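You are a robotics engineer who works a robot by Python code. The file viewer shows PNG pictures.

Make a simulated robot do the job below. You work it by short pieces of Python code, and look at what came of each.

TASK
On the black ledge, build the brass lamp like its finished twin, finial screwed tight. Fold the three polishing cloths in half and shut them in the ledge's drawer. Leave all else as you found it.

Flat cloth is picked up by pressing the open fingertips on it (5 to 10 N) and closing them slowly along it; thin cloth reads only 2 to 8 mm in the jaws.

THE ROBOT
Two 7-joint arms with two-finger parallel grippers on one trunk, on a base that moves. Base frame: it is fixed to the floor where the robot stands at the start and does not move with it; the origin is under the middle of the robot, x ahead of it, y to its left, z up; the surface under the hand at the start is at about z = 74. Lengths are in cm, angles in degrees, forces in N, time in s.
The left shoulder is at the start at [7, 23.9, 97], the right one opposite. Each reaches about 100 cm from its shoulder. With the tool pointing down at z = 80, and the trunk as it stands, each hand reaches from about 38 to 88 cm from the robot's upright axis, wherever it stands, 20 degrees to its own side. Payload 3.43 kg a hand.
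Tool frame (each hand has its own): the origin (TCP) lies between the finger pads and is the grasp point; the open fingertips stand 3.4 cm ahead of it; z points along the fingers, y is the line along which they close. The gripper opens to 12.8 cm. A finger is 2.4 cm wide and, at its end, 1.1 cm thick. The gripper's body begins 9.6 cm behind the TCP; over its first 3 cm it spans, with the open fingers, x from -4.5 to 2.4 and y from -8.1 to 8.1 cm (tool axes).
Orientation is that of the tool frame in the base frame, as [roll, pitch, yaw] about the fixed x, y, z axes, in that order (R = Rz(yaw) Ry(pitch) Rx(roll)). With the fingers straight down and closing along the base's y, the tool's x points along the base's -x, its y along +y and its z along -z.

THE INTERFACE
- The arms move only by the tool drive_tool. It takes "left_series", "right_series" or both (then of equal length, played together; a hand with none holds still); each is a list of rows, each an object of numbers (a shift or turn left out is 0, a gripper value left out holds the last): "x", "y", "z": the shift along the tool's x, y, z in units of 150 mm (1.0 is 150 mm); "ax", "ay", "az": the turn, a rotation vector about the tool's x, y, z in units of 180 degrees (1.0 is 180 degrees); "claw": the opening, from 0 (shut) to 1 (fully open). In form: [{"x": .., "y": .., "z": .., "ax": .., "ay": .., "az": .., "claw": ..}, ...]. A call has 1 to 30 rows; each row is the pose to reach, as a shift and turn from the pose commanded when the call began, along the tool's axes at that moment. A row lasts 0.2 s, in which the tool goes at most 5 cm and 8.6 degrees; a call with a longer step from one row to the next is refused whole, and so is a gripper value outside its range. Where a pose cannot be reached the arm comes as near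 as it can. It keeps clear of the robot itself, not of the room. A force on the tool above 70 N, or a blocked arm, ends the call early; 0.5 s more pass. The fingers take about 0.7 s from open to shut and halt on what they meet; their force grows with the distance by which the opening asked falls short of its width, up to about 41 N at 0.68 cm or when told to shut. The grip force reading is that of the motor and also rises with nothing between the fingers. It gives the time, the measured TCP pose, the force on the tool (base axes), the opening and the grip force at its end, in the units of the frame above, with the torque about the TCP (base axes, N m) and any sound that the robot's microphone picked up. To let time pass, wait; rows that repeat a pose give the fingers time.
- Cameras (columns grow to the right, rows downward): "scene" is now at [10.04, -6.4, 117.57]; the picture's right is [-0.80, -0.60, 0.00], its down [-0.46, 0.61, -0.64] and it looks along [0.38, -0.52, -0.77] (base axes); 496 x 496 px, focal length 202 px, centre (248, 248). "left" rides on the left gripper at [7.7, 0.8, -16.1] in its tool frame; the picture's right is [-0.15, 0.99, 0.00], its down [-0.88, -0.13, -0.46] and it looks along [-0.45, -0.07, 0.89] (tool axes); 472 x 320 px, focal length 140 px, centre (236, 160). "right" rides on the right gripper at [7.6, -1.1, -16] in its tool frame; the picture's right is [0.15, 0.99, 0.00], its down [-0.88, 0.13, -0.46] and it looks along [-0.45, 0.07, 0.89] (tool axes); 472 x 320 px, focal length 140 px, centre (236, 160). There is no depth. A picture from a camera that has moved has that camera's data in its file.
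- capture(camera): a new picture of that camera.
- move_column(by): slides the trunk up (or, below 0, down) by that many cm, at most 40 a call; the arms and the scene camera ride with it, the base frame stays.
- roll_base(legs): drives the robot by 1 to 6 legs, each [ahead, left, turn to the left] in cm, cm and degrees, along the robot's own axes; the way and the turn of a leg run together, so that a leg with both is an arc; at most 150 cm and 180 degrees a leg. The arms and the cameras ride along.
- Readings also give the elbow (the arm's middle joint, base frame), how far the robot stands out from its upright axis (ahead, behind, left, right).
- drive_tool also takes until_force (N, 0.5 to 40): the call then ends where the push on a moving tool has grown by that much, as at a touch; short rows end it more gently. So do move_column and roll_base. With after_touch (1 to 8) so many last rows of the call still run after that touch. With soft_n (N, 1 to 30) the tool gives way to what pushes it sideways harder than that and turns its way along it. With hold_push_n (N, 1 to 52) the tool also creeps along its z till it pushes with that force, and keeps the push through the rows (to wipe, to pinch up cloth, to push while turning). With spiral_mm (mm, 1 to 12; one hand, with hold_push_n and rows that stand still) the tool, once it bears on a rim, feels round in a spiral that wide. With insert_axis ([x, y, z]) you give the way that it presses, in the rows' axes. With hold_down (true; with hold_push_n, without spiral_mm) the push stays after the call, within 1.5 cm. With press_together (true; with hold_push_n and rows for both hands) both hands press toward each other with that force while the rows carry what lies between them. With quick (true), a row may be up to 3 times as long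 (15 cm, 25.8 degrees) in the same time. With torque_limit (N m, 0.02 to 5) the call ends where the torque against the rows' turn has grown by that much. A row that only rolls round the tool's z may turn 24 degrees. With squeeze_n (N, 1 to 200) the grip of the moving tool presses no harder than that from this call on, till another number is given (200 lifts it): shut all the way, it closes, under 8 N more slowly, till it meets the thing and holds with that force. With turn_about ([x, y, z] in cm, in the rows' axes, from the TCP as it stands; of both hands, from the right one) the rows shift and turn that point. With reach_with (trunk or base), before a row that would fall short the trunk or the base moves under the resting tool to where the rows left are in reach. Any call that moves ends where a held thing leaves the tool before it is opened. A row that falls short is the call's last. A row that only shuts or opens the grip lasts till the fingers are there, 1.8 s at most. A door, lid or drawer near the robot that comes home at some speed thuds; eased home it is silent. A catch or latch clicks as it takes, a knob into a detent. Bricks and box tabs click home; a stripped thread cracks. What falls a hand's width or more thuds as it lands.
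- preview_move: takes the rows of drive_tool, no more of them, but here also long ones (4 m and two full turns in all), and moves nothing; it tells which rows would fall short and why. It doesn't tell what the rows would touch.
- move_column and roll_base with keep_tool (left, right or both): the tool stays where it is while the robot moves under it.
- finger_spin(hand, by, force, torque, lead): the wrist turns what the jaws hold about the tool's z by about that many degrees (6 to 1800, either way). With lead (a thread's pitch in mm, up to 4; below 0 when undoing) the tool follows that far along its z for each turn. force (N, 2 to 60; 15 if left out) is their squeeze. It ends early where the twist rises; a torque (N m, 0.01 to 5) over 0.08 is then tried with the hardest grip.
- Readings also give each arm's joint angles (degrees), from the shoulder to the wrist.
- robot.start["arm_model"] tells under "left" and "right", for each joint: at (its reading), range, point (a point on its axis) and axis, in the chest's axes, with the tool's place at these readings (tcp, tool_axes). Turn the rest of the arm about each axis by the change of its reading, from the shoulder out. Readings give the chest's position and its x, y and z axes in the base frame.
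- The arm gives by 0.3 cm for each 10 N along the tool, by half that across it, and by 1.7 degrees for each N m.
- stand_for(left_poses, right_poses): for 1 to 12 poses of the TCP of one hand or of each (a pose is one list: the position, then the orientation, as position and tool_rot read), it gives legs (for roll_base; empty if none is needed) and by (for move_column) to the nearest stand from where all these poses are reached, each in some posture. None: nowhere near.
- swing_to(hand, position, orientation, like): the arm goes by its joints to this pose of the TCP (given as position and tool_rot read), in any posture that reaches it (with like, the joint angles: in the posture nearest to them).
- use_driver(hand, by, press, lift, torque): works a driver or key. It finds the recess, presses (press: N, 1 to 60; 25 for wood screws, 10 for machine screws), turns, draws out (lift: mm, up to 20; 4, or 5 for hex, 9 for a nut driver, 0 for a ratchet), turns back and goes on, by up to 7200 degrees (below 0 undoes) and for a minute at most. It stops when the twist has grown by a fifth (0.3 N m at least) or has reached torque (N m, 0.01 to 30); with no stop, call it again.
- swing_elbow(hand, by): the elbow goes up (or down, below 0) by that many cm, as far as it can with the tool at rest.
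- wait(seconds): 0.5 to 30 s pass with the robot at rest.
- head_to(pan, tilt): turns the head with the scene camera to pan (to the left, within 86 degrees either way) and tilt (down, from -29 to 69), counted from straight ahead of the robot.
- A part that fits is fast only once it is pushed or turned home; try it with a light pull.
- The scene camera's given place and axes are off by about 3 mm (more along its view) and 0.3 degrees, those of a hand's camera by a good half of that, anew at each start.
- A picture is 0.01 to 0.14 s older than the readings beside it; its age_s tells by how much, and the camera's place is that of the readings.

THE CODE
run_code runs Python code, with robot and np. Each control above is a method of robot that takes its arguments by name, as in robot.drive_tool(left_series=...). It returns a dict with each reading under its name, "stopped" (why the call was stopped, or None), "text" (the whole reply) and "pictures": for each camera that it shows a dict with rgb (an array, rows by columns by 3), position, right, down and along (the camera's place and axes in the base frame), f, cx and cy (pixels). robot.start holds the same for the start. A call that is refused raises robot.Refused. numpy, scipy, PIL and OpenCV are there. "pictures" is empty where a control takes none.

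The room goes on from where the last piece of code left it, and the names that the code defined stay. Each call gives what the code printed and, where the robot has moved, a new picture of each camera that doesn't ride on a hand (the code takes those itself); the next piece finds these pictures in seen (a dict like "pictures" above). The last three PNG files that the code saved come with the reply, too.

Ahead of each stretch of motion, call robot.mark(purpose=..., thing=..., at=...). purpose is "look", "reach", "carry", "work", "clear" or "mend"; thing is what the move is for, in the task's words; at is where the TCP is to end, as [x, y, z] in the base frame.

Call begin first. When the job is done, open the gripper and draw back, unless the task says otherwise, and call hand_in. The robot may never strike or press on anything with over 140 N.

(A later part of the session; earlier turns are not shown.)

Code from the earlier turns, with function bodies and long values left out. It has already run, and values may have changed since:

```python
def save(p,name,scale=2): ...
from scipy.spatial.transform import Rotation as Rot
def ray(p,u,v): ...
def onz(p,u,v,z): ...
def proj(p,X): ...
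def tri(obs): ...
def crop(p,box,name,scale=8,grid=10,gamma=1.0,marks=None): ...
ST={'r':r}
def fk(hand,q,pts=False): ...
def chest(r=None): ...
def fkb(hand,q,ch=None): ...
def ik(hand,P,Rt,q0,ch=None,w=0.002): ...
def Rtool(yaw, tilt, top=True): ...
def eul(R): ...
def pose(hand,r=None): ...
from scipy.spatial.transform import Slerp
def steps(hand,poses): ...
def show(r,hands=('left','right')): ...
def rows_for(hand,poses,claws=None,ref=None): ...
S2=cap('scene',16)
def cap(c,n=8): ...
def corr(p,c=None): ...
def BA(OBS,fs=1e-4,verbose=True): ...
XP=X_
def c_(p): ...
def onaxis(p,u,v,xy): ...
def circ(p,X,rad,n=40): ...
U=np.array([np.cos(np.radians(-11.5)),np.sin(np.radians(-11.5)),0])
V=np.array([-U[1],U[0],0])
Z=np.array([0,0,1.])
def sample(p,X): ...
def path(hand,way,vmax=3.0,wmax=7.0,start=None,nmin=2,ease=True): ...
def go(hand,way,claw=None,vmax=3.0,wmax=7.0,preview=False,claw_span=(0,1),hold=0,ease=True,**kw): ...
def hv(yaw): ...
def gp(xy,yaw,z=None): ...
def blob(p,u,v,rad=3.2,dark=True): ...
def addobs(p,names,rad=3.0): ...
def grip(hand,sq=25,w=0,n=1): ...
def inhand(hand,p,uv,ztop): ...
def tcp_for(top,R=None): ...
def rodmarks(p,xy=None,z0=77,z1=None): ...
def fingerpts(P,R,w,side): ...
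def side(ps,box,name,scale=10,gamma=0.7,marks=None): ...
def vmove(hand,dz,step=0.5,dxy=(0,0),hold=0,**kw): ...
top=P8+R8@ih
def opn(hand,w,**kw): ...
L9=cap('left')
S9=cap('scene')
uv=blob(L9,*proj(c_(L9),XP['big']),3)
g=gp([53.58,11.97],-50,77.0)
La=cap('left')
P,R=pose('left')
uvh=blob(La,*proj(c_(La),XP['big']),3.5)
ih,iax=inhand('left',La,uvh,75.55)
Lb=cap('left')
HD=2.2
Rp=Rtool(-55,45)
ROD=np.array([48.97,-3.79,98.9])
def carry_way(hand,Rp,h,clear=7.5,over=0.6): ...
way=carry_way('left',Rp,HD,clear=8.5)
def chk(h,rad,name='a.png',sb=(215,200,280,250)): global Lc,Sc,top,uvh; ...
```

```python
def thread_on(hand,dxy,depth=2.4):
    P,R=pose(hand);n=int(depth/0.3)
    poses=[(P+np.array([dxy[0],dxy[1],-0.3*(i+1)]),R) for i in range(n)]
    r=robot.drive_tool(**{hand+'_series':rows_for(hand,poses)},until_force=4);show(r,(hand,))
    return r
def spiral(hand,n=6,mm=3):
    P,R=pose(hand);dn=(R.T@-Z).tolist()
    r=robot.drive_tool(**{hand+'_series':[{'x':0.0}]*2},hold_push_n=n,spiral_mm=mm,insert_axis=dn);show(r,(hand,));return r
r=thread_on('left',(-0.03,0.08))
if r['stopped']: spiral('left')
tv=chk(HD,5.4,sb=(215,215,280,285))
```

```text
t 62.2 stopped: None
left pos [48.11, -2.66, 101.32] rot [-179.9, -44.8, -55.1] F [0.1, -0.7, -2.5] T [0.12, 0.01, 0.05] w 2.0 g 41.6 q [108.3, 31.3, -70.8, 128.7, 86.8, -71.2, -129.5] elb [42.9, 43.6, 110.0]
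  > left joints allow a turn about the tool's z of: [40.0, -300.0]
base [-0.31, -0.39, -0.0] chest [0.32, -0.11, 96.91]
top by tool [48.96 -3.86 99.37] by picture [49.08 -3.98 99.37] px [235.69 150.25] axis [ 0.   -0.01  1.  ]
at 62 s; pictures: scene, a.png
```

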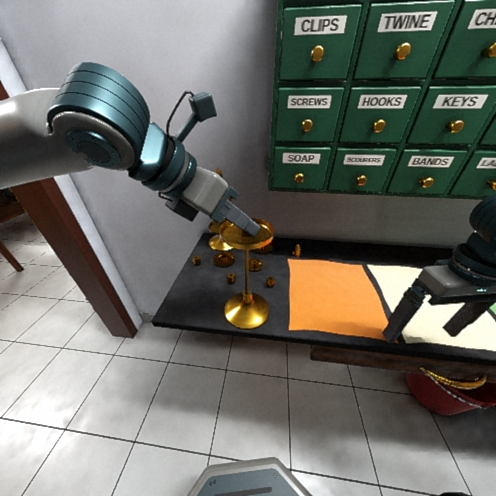

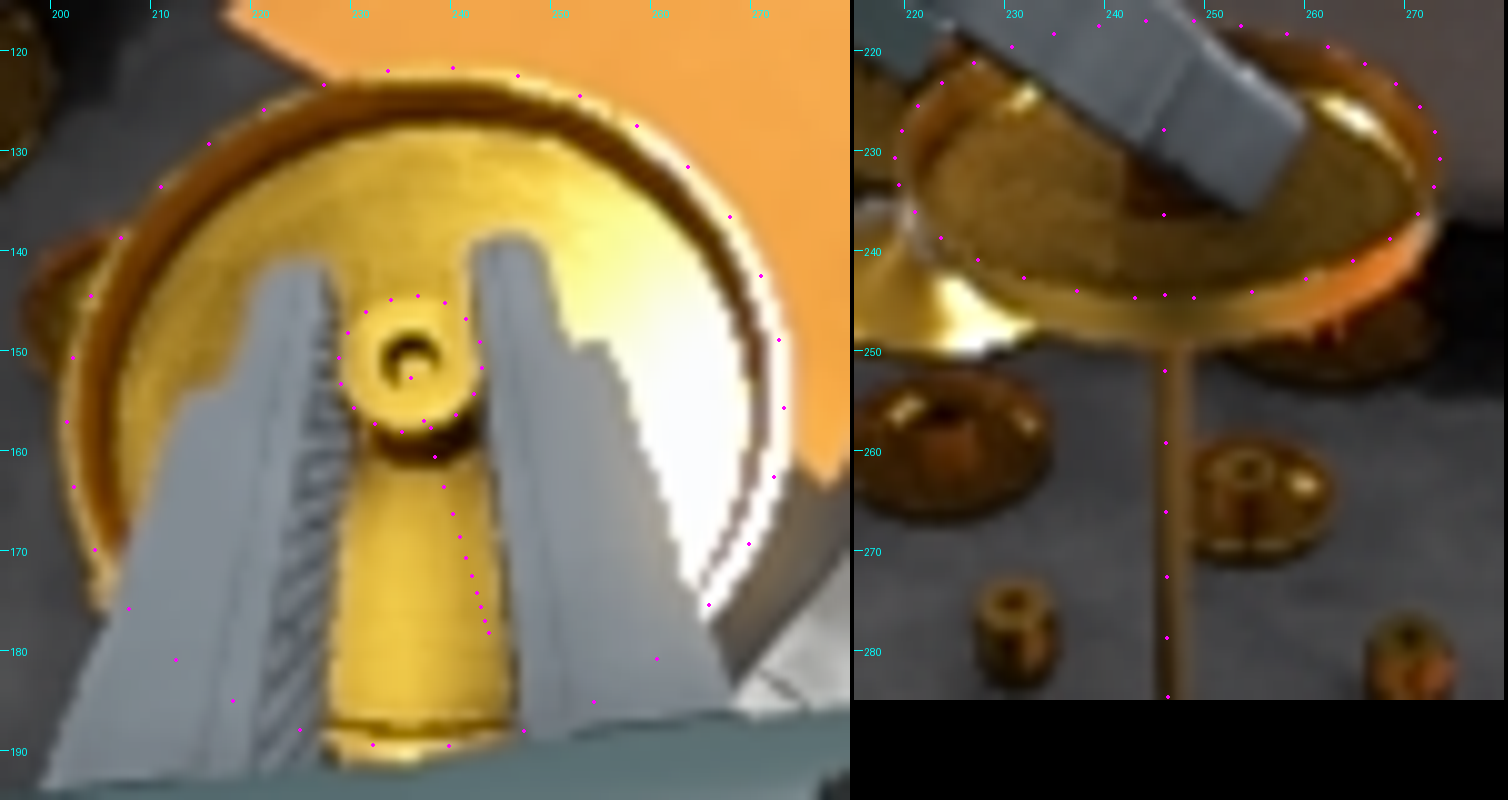

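```python
vmove('left',-17.7,0.6,until_force=5)
tv=chk(HD,5.4,sb=(215,255,280,335))
```

```text
t 70.0 stopped: stopped in row 30 (left hand): the force on the tool changed by as much as was asked; the commanded pose now lies on the row's line, as far along as the tool got
left pos [48.1, -2.63, 84.1] rot [-180.0, -44.9, -55.1] F [-0.6, -0.5, 0.6] T [0.01, 0.01, 0.01] w 2.0 g 41.0 q [90.4, 32.4, -82.2, 139.0, 59.3, -68.1, -122.4] elb [44.9, 44.1, 97.7]
  > left joints allow a turn about the tool's z of: [140.0, -320.0]
  > stopped in row 30 (left hand): the force on the tool changed by as much as was asked; the commanded pose now lies on the row's line, as far along as the tool got
base [-0.31, -0.39, -0.0] chest [0.3, -0.12, 96.9]
top by tool [48.95 -3.84 82.15] by picture [49.11 -3.98 82.15] px [235.77 150.2 ] axis [ 0. -0.  1.]
at 70 s; pictures: scene, a.png
```

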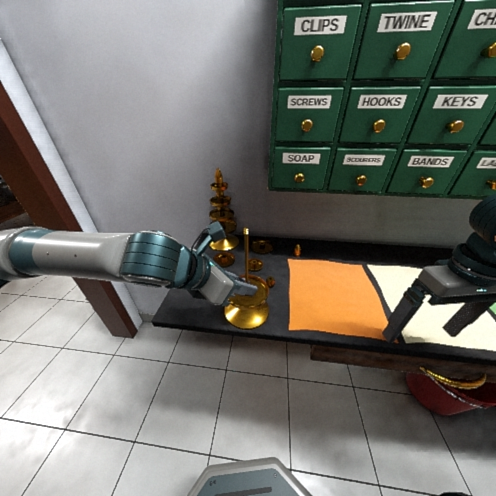

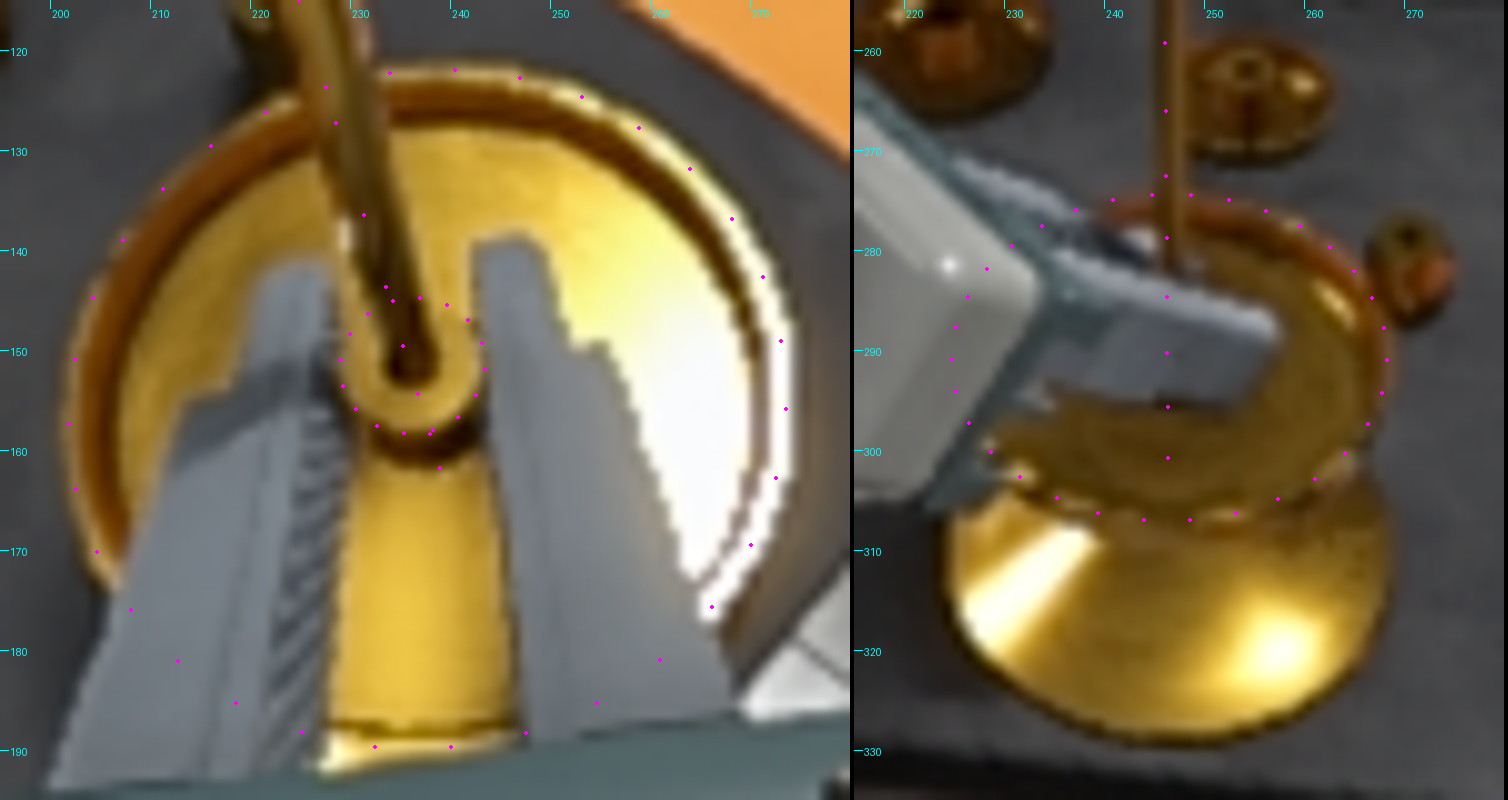

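```python
ROD[:2]=[48.97,-3.85]
def release_way(hand,yaw,back=3.5,up=3.5):
    P,R=pose(hand);return (P-back*hv(yaw)+[0,0,up],R)
g=gp(XP['D'],-40,77.25)
w0=release_way('left',-55,3.0,3.5)
way=[w0,(np.array([52,8,88]),Rtool(-50,45)),(g[0]+[0,0,4.3]-1.0*hv(-40),g[1])]
go('left',way,preview=True,vmax=2.6)
robot.mark(purpose="clear",thing="largest dish",at=w0[0].tolist())
opn('left',3.8)
robot.mark(purpose="reach",thing="second spacer of the lamp",at=g[0].tolist())
go('left',way,vmax=2.6,claw=4.6,claw_span=(0.4,0.9))
def look_part(n,z,rad=1.15,hand='left'):
    p=cap(hand);uv0=proj(c_(p),XP[n]);uv=blob(p,*uv0,3);X=onz(c_(p),*uv,z);print(n,np.round(uv,2),X,XP[n])
    u,v=int(uv[0]),int(uv[1]);crop(p,(u-45,v-40,u+45,v+35),'a.png',9,gamma=0.7,marks=circ(p,X,rad,16)+[uv]);return X
X=look_part('D',76.3)
```

```text
15 [2.83 1.37] every row is in reach
t 70.7 stopped: None
left pos [48.12, -2.6, 84.11] rot [-180.0, -44.9, -55.1] F [0.0, 0.0, 0.3] T [0.03, 0.02, 0.01] w 3.8 g 0.1 q [90.5, 32.4, -82.2, 139.0, 59.5, -68.1, -122.4] elb [44.9, 44.2, 97.7]
  > left joints allow a turn about the tool's z of: [140.0, -320.0]
base [-0.31, -0.39, -0.0] chest [0.3, -0.11, 96.91]
t 74.3 stopped: None
left pos [67.82, 13.4, 81.48] rot [180.0, -45.1, -39.8] F [-0.6, -0.3, -0.1] T [0.03, -0.09, 0.1] w 4.61 g 0.0 q [85.7, 47.8, -81.9, 114.2, 66.8, -55.7, -147.6] elb [38.1, 53.5, 95.1]
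  > left joints allow a turn about the tool's z of: [30.0, -360.0]
base [-0.31, -0.39, -0.0] chest [0.31, -0.06, 96.91]
D [237.91 152.17] [69.74 11.77 76.3 ] [69.8  11.68 76.19]
at 74 s; pictures: scene, a.png
```

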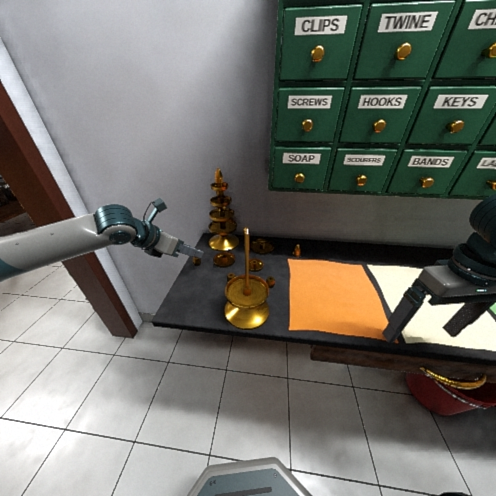

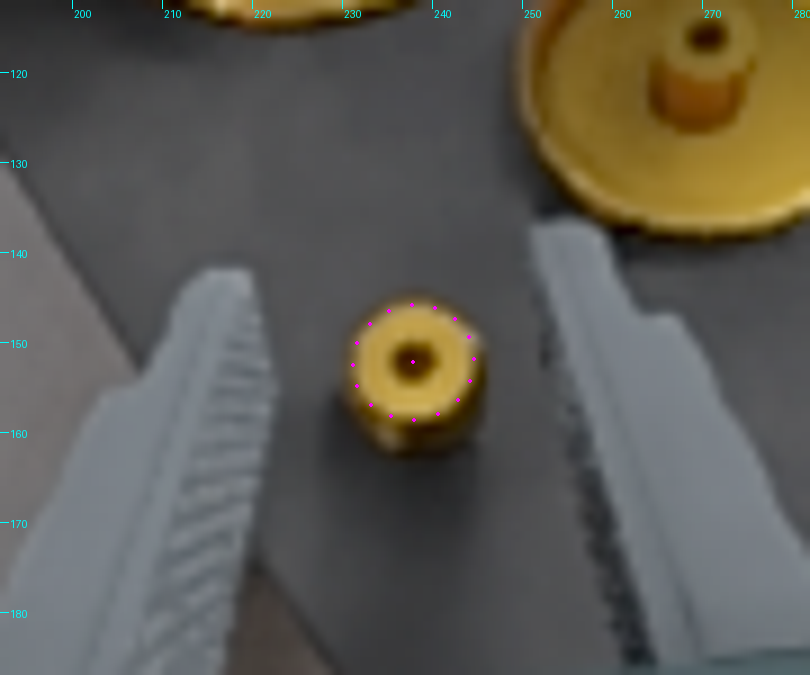

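```python
def pick(n,X,yaw,zt,ztop,hand='left',label=''):
    global ih,iax,uvh
    g=gp(X,yaw,zt)
    r=go(hand,[g],vmax=1.3,until_force=5)
    if r['stopped'] and r[hand+'_position'][2]>zt+0.6: print('EARLY STOP');return False
    r=robot.drive_tool(**{hand+'_series':[{'claw':0.0}]*2});show(r,(hand,))
    p=cap(hand);uvh=blob(p,*proj(c_(p),np.r_[X[:2],ztop]),3.5);print(np.round(uvh,2))
    ih,iax=inhand(hand,p,uvh,ztop);print(ih,iax);return True
HS=3.05
if pick('D',X,-40,77.2,76.35):
    robot.mark(purpose="carry",thing="second spacer onto the lamp's rod",at=gp(ROD,-55,86)[0].tolist())
    P,R=pose('left')
    way=[(P+[-0.1,-0.1,1.5],R)]+carry_way('left',Rp,HS,clear=5,over=0.8)
    go('left',way,vmax=2.2)
    tv=chk(HS,1.15)
```

```text
t 76.6 stopped: None
left pos [68.56, 12.69, 77.31] rot [180.0, -45.1, -39.8] F [0.9, -0.3, 0.4] T [0.1, 0.16, -0.05] w 4.61 g 0.0 q [81.7, 46.5, -83.2, 112.6, 62.1, -52.9, -146.9] elb [38.6, 52.8, 92.7]
  > left joints allow a turn about the tool's z of: [80.0, -360.0]
base [-0.31, -0.39, -0.0] chest [0.32, -0.06, 96.91]
t 77.4 stopped: None
left pos [68.56, 12.67, 77.27] rot [180.0, -45.1, -39.8] F [1.2, 0.6, -0.1] T [-0.02, 0.06, -0.07] w 2.61 g 41.4 q [81.7, 46.4, -83.2, 112.6, 62.0, -53.0, -146.8] elb [38.6, 52.7, 92.7]
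  > left joints allow a turn about the tool's z of: [80.0, -360.0]
base [-0.31, -0.39, -0.0] chest [0.32, -0.06, 96.91]
[235.63 148.33]
[ 0.37 -0.    1.67] [ 0.71  0.   -0.71]
t 82.1 stopped: None
left pos [48.19, -2.67, 103.68] rot [179.8, -44.8, -55.1] F [0.4, 0.9, -0.5] T [-0.07, 0.1, -0.13] w 2.61 g 41.4 q [112.3, 31.6, -72.1, 126.1, 90.8, -69.6, -131.6] elb [41.9, 43.8, 112.3]
  > left joints allow a turn about the tool's z of: [40.0, -300.0]
base [-0.31, -0.39, -0.0] chest [0.3, -0.11, 96.91]
top by tool [ 49.01  -3.85 102.75] by picture [ 49.02  -3.86 102.75] px [235.17 148.8 ] axis [ 0.01 -0.    1.  ]
at 82 s; pictures: scene, a.png
```

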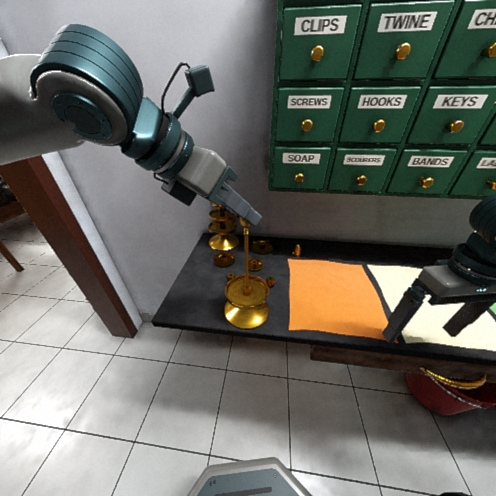

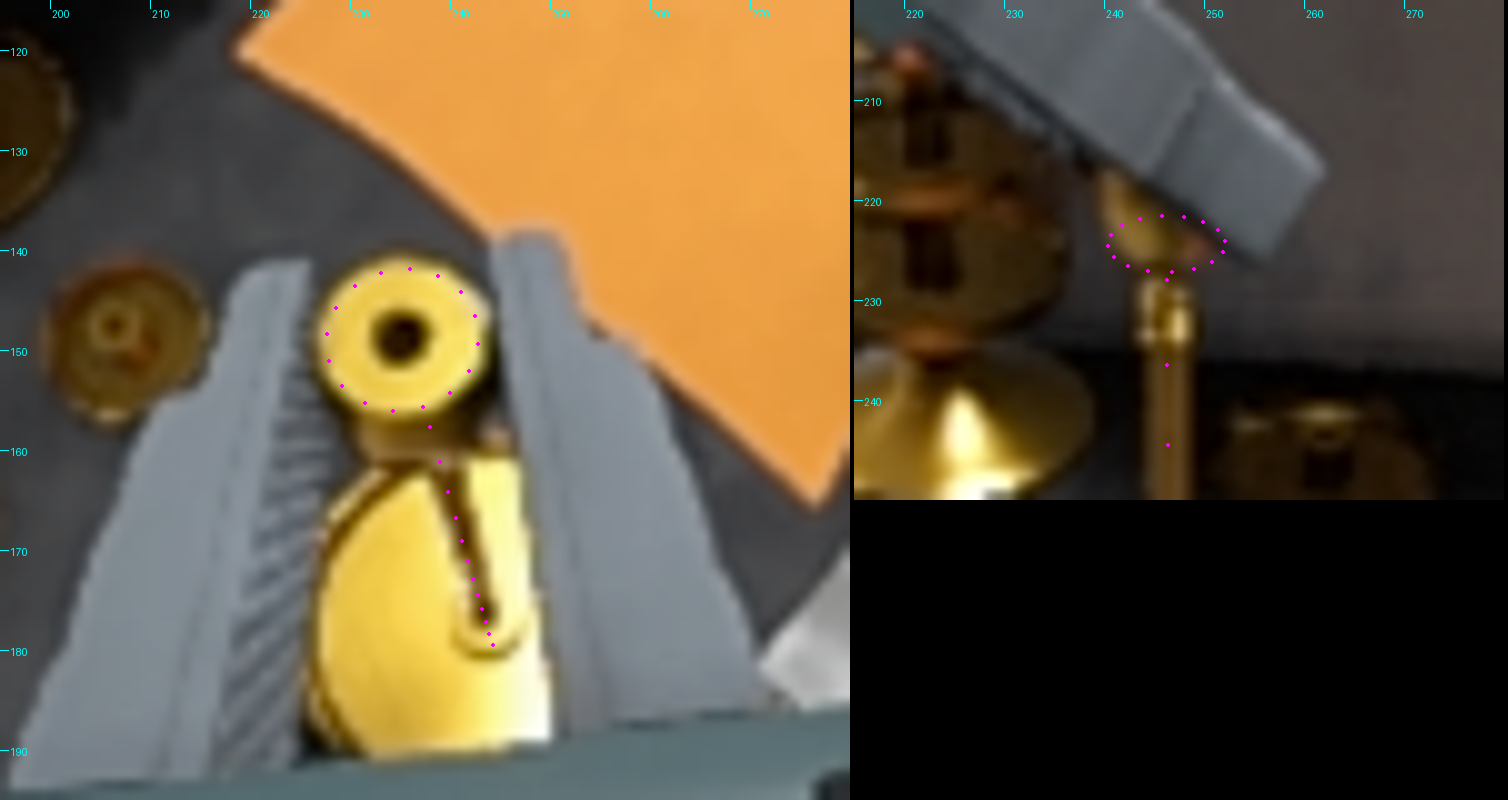

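```python
r=thread_on('left',(-0.03,-0.02),depth=3.0)
if r['stopped']: r=spiral('left')
z=ST['r']['left_position'][2]
if z<101.5:
    zt=77.27+6.6+2.2
    vmove('left',zt-0.5-z,0.6,until_force=5)
tv=chk(HS,1.15,sb=(215,245,280,325))
```

```text
t 84.5 stopped: stopped in row 9 (left hand): the force on the tool changed by as much as was asked; the commanded pose now lies on the row's line, as far along as the tool got
left pos [48.19, -2.67, 101.69] rot [179.7, -44.8, -55.1] F [-1.0, -1.3, -0.4] T [0.07, -0.03, 0.1] w 2.61 g 41.4 q [110.5, 31.9, -73.0, 128.0, 88.2, -68.9, -130.2] elb [42.3, 43.9, 111.1]
  > left joints allow a turn about the tool's z of: [40.0, -300.0]
  > stopped in row 9 (left hand): the force on the tool changed by as much as was asked; the commanded pose now lies on the row's line, as far along as the tool got
base [-0.31, -0.39, -0.0] chest [0.29, -0.12, 96.9]
t 96.6 stopped: None
left pos [48.15, -2.64, 93.7] rot [179.8, -44.7, -55.1] F [-0.2, -0.9, -1.0] T [0.12, 0.05, 0.02] w 2.61 g 41.0 q [102.9, 32.5, -77.6, 134.6, 76.0, -67.1, -125.2] elb [43.7, 44.2, 106.1]
  > left joints allow a turn about the tool's z of: [50.0, -310.0]
base [-0.31, -0.39, -0.0] chest [0.3, -0.11, 96.91]
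t 100.6 stopped: stopped in row 14 (left hand): the force on the tool changed by as much as was asked; the commanded pose now lies on the row's line, as far along as the tool got
left pos [48.13, -2.68, 86.09] rot [179.8, -44.8, -55.1] F [-0.3, -0.8, -0.1] T [0.02, 0.0, -0.01] w 2.61 g 41.0 q [94.6, 32.6, -82.8, 138.3, 63.0, -66.3, -122.1] elb [44.7, 44.3, 100.4]
  > left joints allow a turn about the tool's z of: [140.0, -320.0]
  > stopped in row 14 (left hand): the force on the tool changed by as much as was asked; the commanded pose now lies on the row's line, as far along as the tool got
base [-0.31, -0.39, -0.0] chest [0.29, -0.11, 96.89]
top by tool [48.95 -3.86 85.16] by picture [49.03 -3.89 85.16] px [234.91 148.72] axis [ 0.01 -0.    1.  ]
at 101 s; pictures: scene, a.png
```

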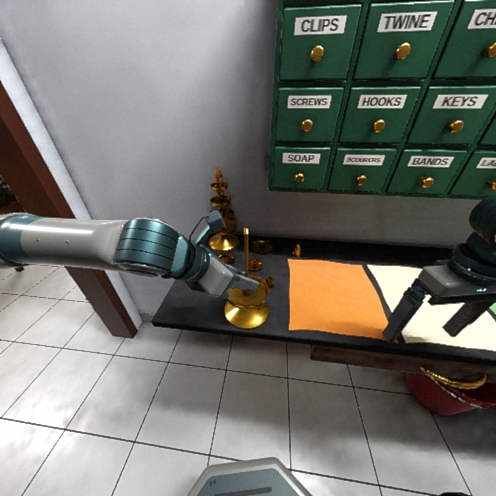

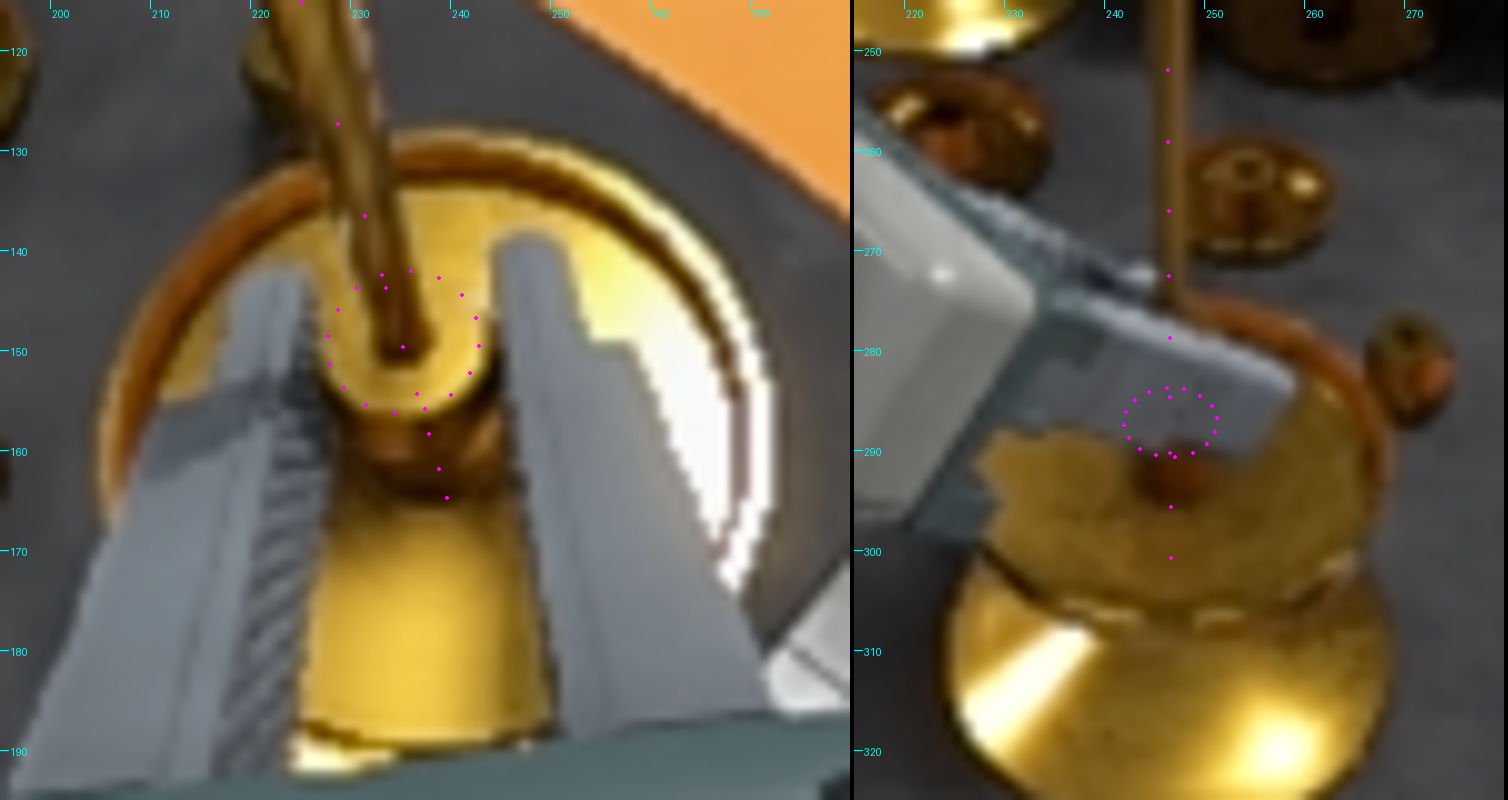

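```python
def onplane(p,u,v,n,d):
    r_=ray(p,u,v);return p['position']+r_*(d-p['position']@n)/(r_@n)
for d in (70,72):
    X=onplane(c_(S2),268.3,190,U,d);print(X,X@V)
g=gp(XP['dish3'],-35,77.5)
w0=release_way('left',-55,3.3,2.5)
pre=(g[0]+[0,0,4]-3.5*hv(-35),g[1])
way=[w0,(np.array([53,7,89]),Rtool(-48,45)),(np.array([64,0,86]),Rtool(-38,45)),pre]
q=ST['r']['left_joint angles']
for p_,R in path('left',way,2.6)[0][::2]:
    q,e=ik('left',p_,R,q);o=fkb('left',q)[2]
    seg=np.linspace(o[3],o[5],20);d=np.hypot(*(seg[:,:2]-ROD[:2]).T).min()
    print(p_.round(0),q.round(0),round(e,2),'wrist',o[5].round(0),'forearm-rod',round(d,1))
go('left',way,preview=True,vmax=2.6)
```

```text
[ 69.05 -11.74  99.37] 2.262899306474188
[ 71.01 -12.13  98.66] 2.272707877741298
[47. -2. 87.] [  95.   33.  -82.  139.   64.  -67. -122.] 0.0 wrist [ 38.  12. 104.] forearm-rod 18.9
[46.  1. 89.] [  98.   38.  -80.  142.   69.  -67. -123.] 0.0 wrist [ 37.  14. 105.] forearm-rod 22.0
[50.  6. 89.] [  97.   45.  -80.  139.   71.  -64. -129.] 0.0 wrist [ 39.  18. 106.] forearm-rod 24.2
[54.  7. 89.] [  97.   45.  -81.  133.   71.  -64. -132.] 0.0 wrist [ 43.  19. 106.] forearm-rod 23.6
[59.  4. 88.] [  95.   40.  -83.  127.   66.  -65. -130.] 0.0 wrist [ 46.  16. 105.] forearm-rod 19.8
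[63.  1. 86.] [  94.   33.  -84.  119.   62.  -66. -127.] 0.0 wrist [ 50.  11. 103.] forearm-rod 15.3
[67. -2. 85.] [  92.   27.  -86.  111.   59.  -65. -127.] 0.0 wrist [ 53.   8. 102.] forearm-rod 12.5
[70. -6. 83.] [  91.   22.  -87.  102.   58.  -63. -128.] 0.0 wrist [ 57.   4. 100.] forearm-rod 11.1
[73. -9. 82.] [  90.   16.  -87.   94.   57.  -61. -129.] 0.0 wrist [59.  1. 99.] forearm-rod 11.3
18 [3.13 1.91] every row is in reach
at 101 s; pictures: scene
```

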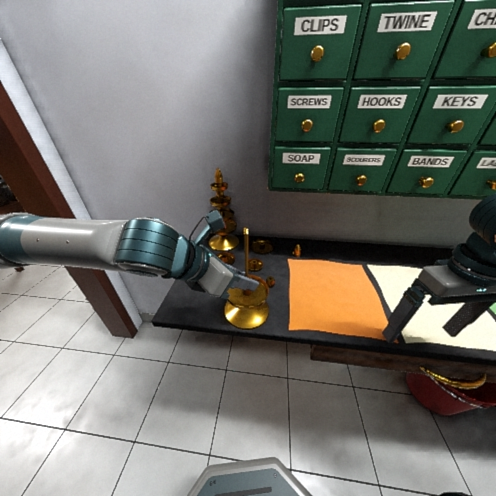

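```python
robot.mark(purpose="clear",thing="second spacer",at=w0[0].tolist())
opn('left',4.2)
robot.mark(purpose="reach",thing="second-largest dish of the lamp",at=g[0].tolist())
go('left',way,vmax=2.6,claw=3.8,claw_span=(0.4,0.9))
X=look_part('dish3',75.55,1.05)
Sx=cap('scene');crop(Sx,(150,140,310,300),'b.png',6,gamma=0.7)
```

```text
t 101.2 stopped: None
left pos [48.24, -2.66, 86.1] rot [179.8, -44.7, -55.1] F [-0.7, -0.6, 0.0] T [0.06, -0.1, 0.12] w 4.21 g 0.1 q [94.7, 32.6, -82.9, 138.1, 63.2, -66.2, -122.3] elb [44.7, 44.3, 100.4]
  > left joints allow a turn about the tool's z of: [140.0, -320.0]
base [-0.31, -0.39, -0.0] chest [0.3, -0.11, 96.91]
t 105.3 stopped: None
left pos [73.35, -9.39, 81.52] rot [-179.7, -45.1, -35.3] F [0.3, -0.8, -0.6] T [0.04, -0.03, 0.07] w 3.86 g 0.1 q [89.4, 15.9, -86.9, 93.9, 55.9, -61.2, -129.1] elb [49.1, 32.5, 96.7]
  > left joints allow a turn about the tool's z of: [100.0, -280.0]
base [-0.31, -0.39, -0.0] chest [0.35, -0.16, 96.91]
dish3 [236.44 142.21] [ 77.32 -12.13  75.55] [ 77.48 -12.3   75.43]
at 105 s; pictures: scene, a.png, b.png
```

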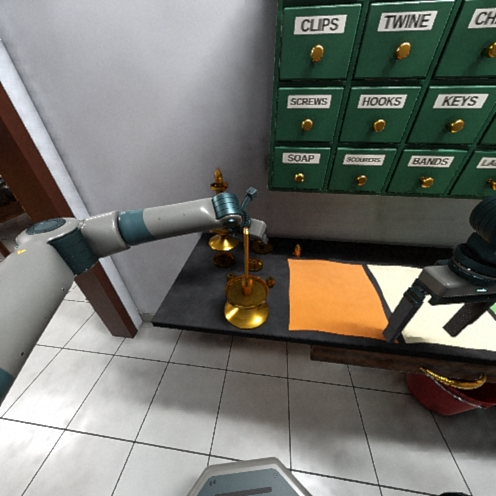

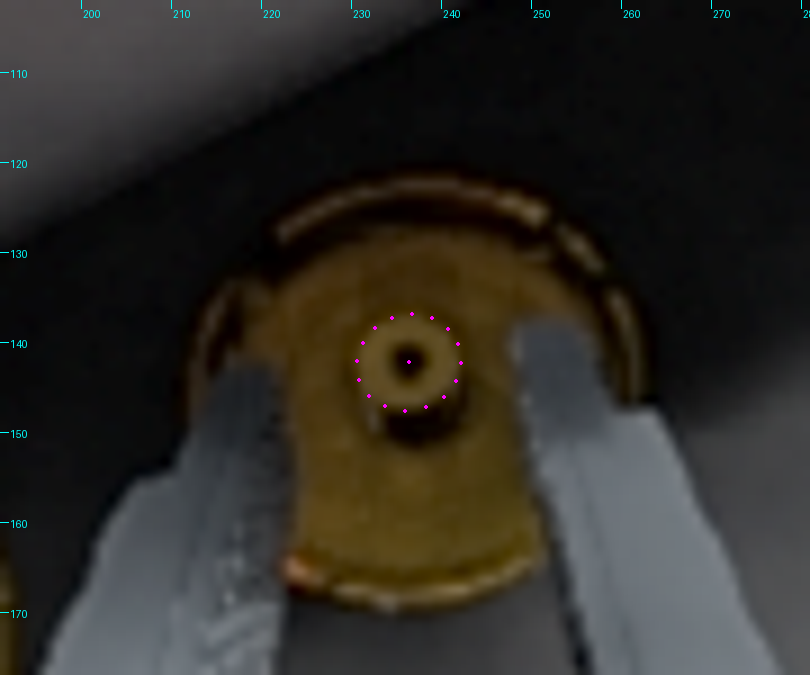

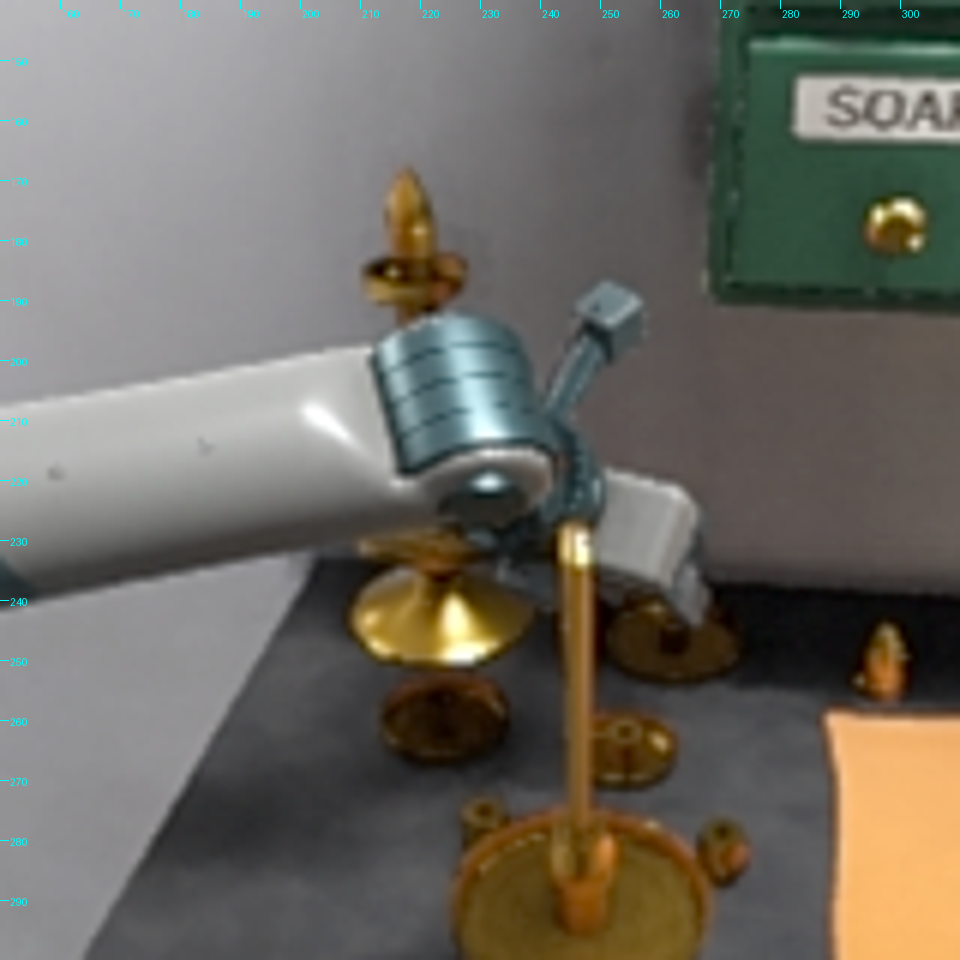

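```python
if pick('dish3',np.array([77.36,-12.17,75.55]),-35,77.5,75.55):
    robot.mark(purpose="carry",thing="second-largest dish onto the lamp's rod",at=gp(ROD,-55,89.3)[0].tolist())
    P,R=pose('left')
    R1_=Rtool(-40,45);R2_=Rtool(-50,45);zt=ROD[2]+HD
    way=[(P+[0,0,1.3]-0.3*hv(-35),R),(P+[0,0,4.5]-4*hv(-35),R),(np.array([64,-2.5,90])-R1_@ih,R1_),
         (np.array([56,1,zt])-R2_@ih,R2_),(np.array([51.5,-1.8,zt+1.7])-Rp@ih,Rp),(np.r_[ROD[:2],zt+0.6]-Rp@ih,Rp)]
    go('left',way,vmax=2.2)
    tv=chk(HD,4.55)
```

```text
t 108.1 stopped: None
left pos [76.07, -11.41, 77.49] rot [-179.7, -45.2, -35.3] F [0.3, 0.0, 0.2] T [0.04, 0.08, 0.0] w 3.86 g 0.1 q [86.3, 12.1, -88.4, 86.0, 54.0, -56.9, -131.7] elb [49.5, 29.7, 94.3]
  > left joints allow a turn about the tool's z of: [90.0, -270.0]
base [-0.31, -0.39, -0.0] chest [0.36, -0.17, 96.91]
t 109.9 stopped: None
left pos [76.13, -11.34, 77.61] rot [179.8, -44.9, -34.7] F [-0.2, 0.1, -0.7] T [-0.04, -0.07, 0.0] w 1.91 g 41.4 q [86.4, 12.1, -88.2, 85.8, 54.5, -57.0, -131.7] elb [49.5, 29.7, 94.4]
  > left joints allow a turn about the tool's z of: [90.0, -270.0]
base [-0.31, -0.39, -0.0] chest [0.37, -0.17, 96.9]
[236.31 152.36]
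[-0.49  0.03  2.42] [ 0.71  0.   -0.71]
t 115.6 stopped: None
left pos [48.14, -2.64, 103.7] rot [179.9, -45.2, -55.2] F [-0.4, 0.7, -1.6] T [-0.03, -0.05, -0.03] w 1.91 g 40.8 q [111.1, 31.5, -70.6, 126.5, 90.0, -70.6, -131.2] elb [42.2, 43.7, 111.7]
  > left joints allow a turn about the tool's z of: [40.0, -300.0]
base [-0.31, -0.39, -0.0] chest [0.31, -0.11, 96.93]
top by tool [ 48.9   -3.79 101.65] by picture [ 48.92  -3.79 101.65] px [236.21 152.06] axis [-0.  0.  1.]
at 116 s; pictures: scene, a.png
```

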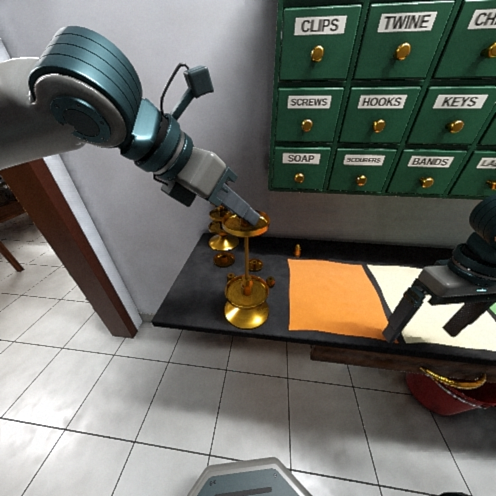

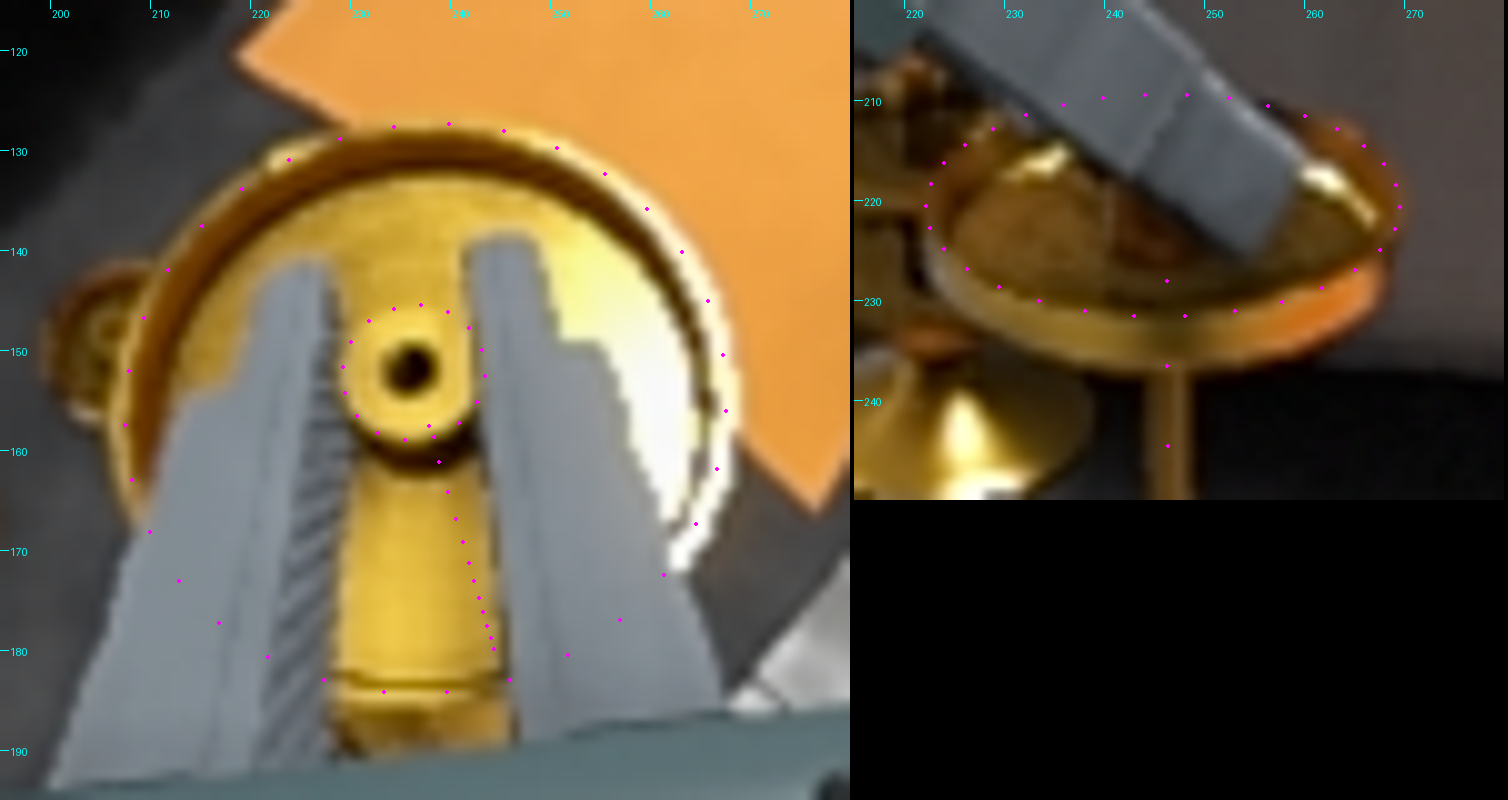

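```python
AIM=np.array([49.01,-3.88])
def put_on(tv,zland,depth=3.0,hand='left'):
    z0=ST['r'][hand+'_position'][2]
    r=thread_on(hand,AIM-tv[:2],depth=depth)
    if r['stopped'] and r[hand+'_position'][2]>z0-1.4: r=spiral(hand)
    z=ST['r'][hand+'_position'][2]
    if z<z0-1.4 and z>zland+0.3:
        r=vmove(hand,zland-0.5-z,0.6,until_force=5)
    print('landed',ST['r'][hand+'_position'][2],'expected',zland)
put_on(tv,77.61+6.6+5.22)
tv=chk(HD,4.55,sb=(215,235,280,315))
```

```text
t 117.8 stopped: stopped in row 9 (left hand): the force on the tool changed by as much as was asked; the commanded pose now lies on the row's line, as far along as the tool got
left pos [48.23, -2.73, 101.9] rot [179.8, -45.2, -55.1] F [-0.6, -0.8, 0.3] T [0.01, 0.04, 0.03] w 1.91 g 41.4 q [109.4, 31.6, -71.5, 128.1, 87.6, -70.0, -130.1] elb [42.6, 43.8, 110.6]
  > left joints allow a turn about the tool's z of: [40.0, -300.0]
  > stopped in row 9 (left hand): the force on the tool changed by as much as was asked; the commanded pose now lies on the row's line, as far along as the tool got
base [-0.31, -0.39, -0.0] chest [0.29, -0.12, 96.92]
t 118.9 stopped: stopped in row 2 (left hand): the force on the tool changed by as much as was asked; the commanded pose now lies on the row's line, as far along as the tool got
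left pos [48.23, -2.73, 101.9] rot [179.8, -45.2, -55.1] F [-0.7, -0.2, 0.4] T [-0.05, 0.02, -0.04] w 1.91 g 41.1 q [109.3, 31.6, -71.4, 128.1, 87.5, -70.1, -130.1] elb [42.6, 43.7, 110.5]
  > left joints allow a turn about the tool's z of: [40.0, -300.0]
  > stopped in row 2 (left hand): the force on the tool changed by as much as was asked; the commanded pose now lies on the row's line, as far along as the tool got
base [-0.31, -0.39, -0.0] chest [0.29, -0.12, 96.92]
landed 101.9 expected 89.42999999999999
top by tool [48.99 -3.88 99.85] by picture [49.08 -3.95 99.85] px [235.99 151.66] axis [-0.  0.  1.]
at 119 s; pictures: scene, a.png
```

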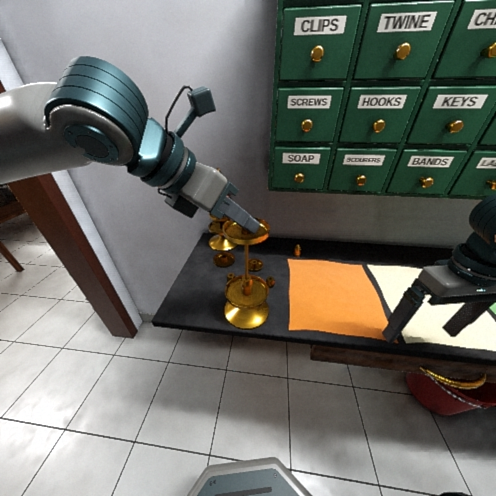

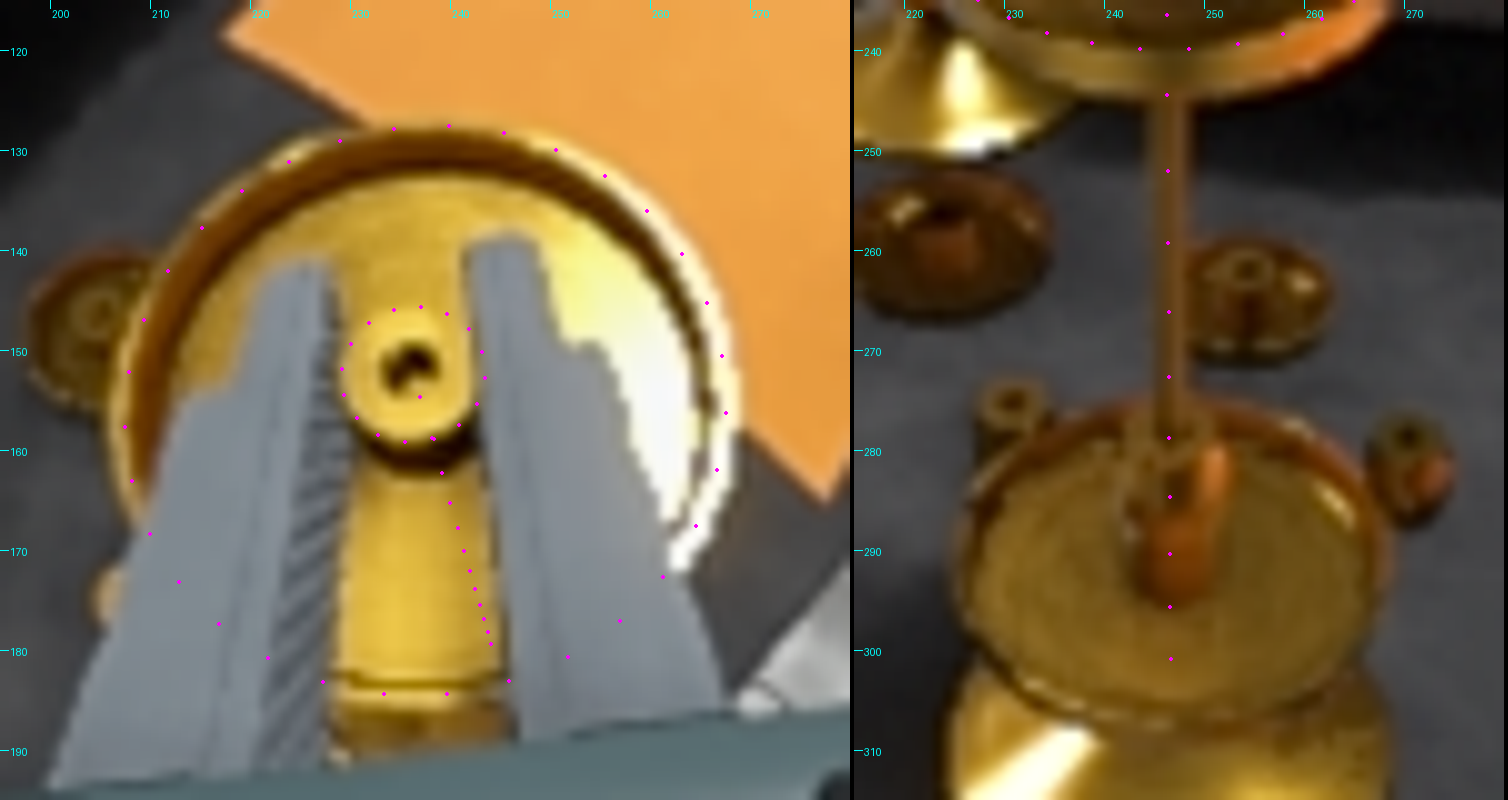

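```python
r=spiral('left',6,2)
z=ST['r']['left_position'][2];zl=77.61+6.6+5.22
if z<100: vmove('left',zl-0.5-z,0.6,until_force=5)
tv=chk(HD,4.55,sb=(215,235,280,315))
```

```text
t 128.1 stopped: None
left pos [48.15, -2.71, 94.23] rot [-179.4, -44.2, -55.6] F [0.2, -0.5, -1.4] T [-0.06, 0.07, -0.06] w 1.91 g 41.2 q [102.7, 31.7, -76.1, 134.1, 77.0, -69.0, -125.9] elb [44.0, 43.8, 106.1]
  > left joints allow a turn about the tool's z of: [50.0, -310.0]
  > the left tool went since the first touch: [-0.07, 0.01, -7.67]
base [-0.31, -0.39, -0.0] chest [0.31, -0.12, 96.93]
t 131.1 stopped: stopped in row 9 (left hand): the force on the tool changed by as much as was asked; the commanded pose now lies on the row's line, as far along as the tool got
left pos [48.18, -2.71, 89.32] rot [-179.5, -44.4, -55.6] F [-0.6, 0.1, -0.1] T [-0.09, -0.03, -0.02] w 1.91 g 40.7 q [97.4, 32.0, -79.4, 136.9, 68.7, -68.2, -123.7] elb [44.6, 43.9, 102.4]
  > left joints allow a turn about the tool's z of: [150.0, -310.0]
  > stopped in row 9 (left hand): the force on the tool changed by as much as was asked; the commanded pose now lies on the row's line, as far along as the tool got
base [-0.31, -0.39, -0.0] chest [0.3, -0.11, 96.93]
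top by tool [48.93 -3.82 87.25] by picture [49.07 -3.98 87.25] px [236.07 151.18] axis [-0.   -0.01  1.  ]
at 131 s; pictures: scene, a.png
```

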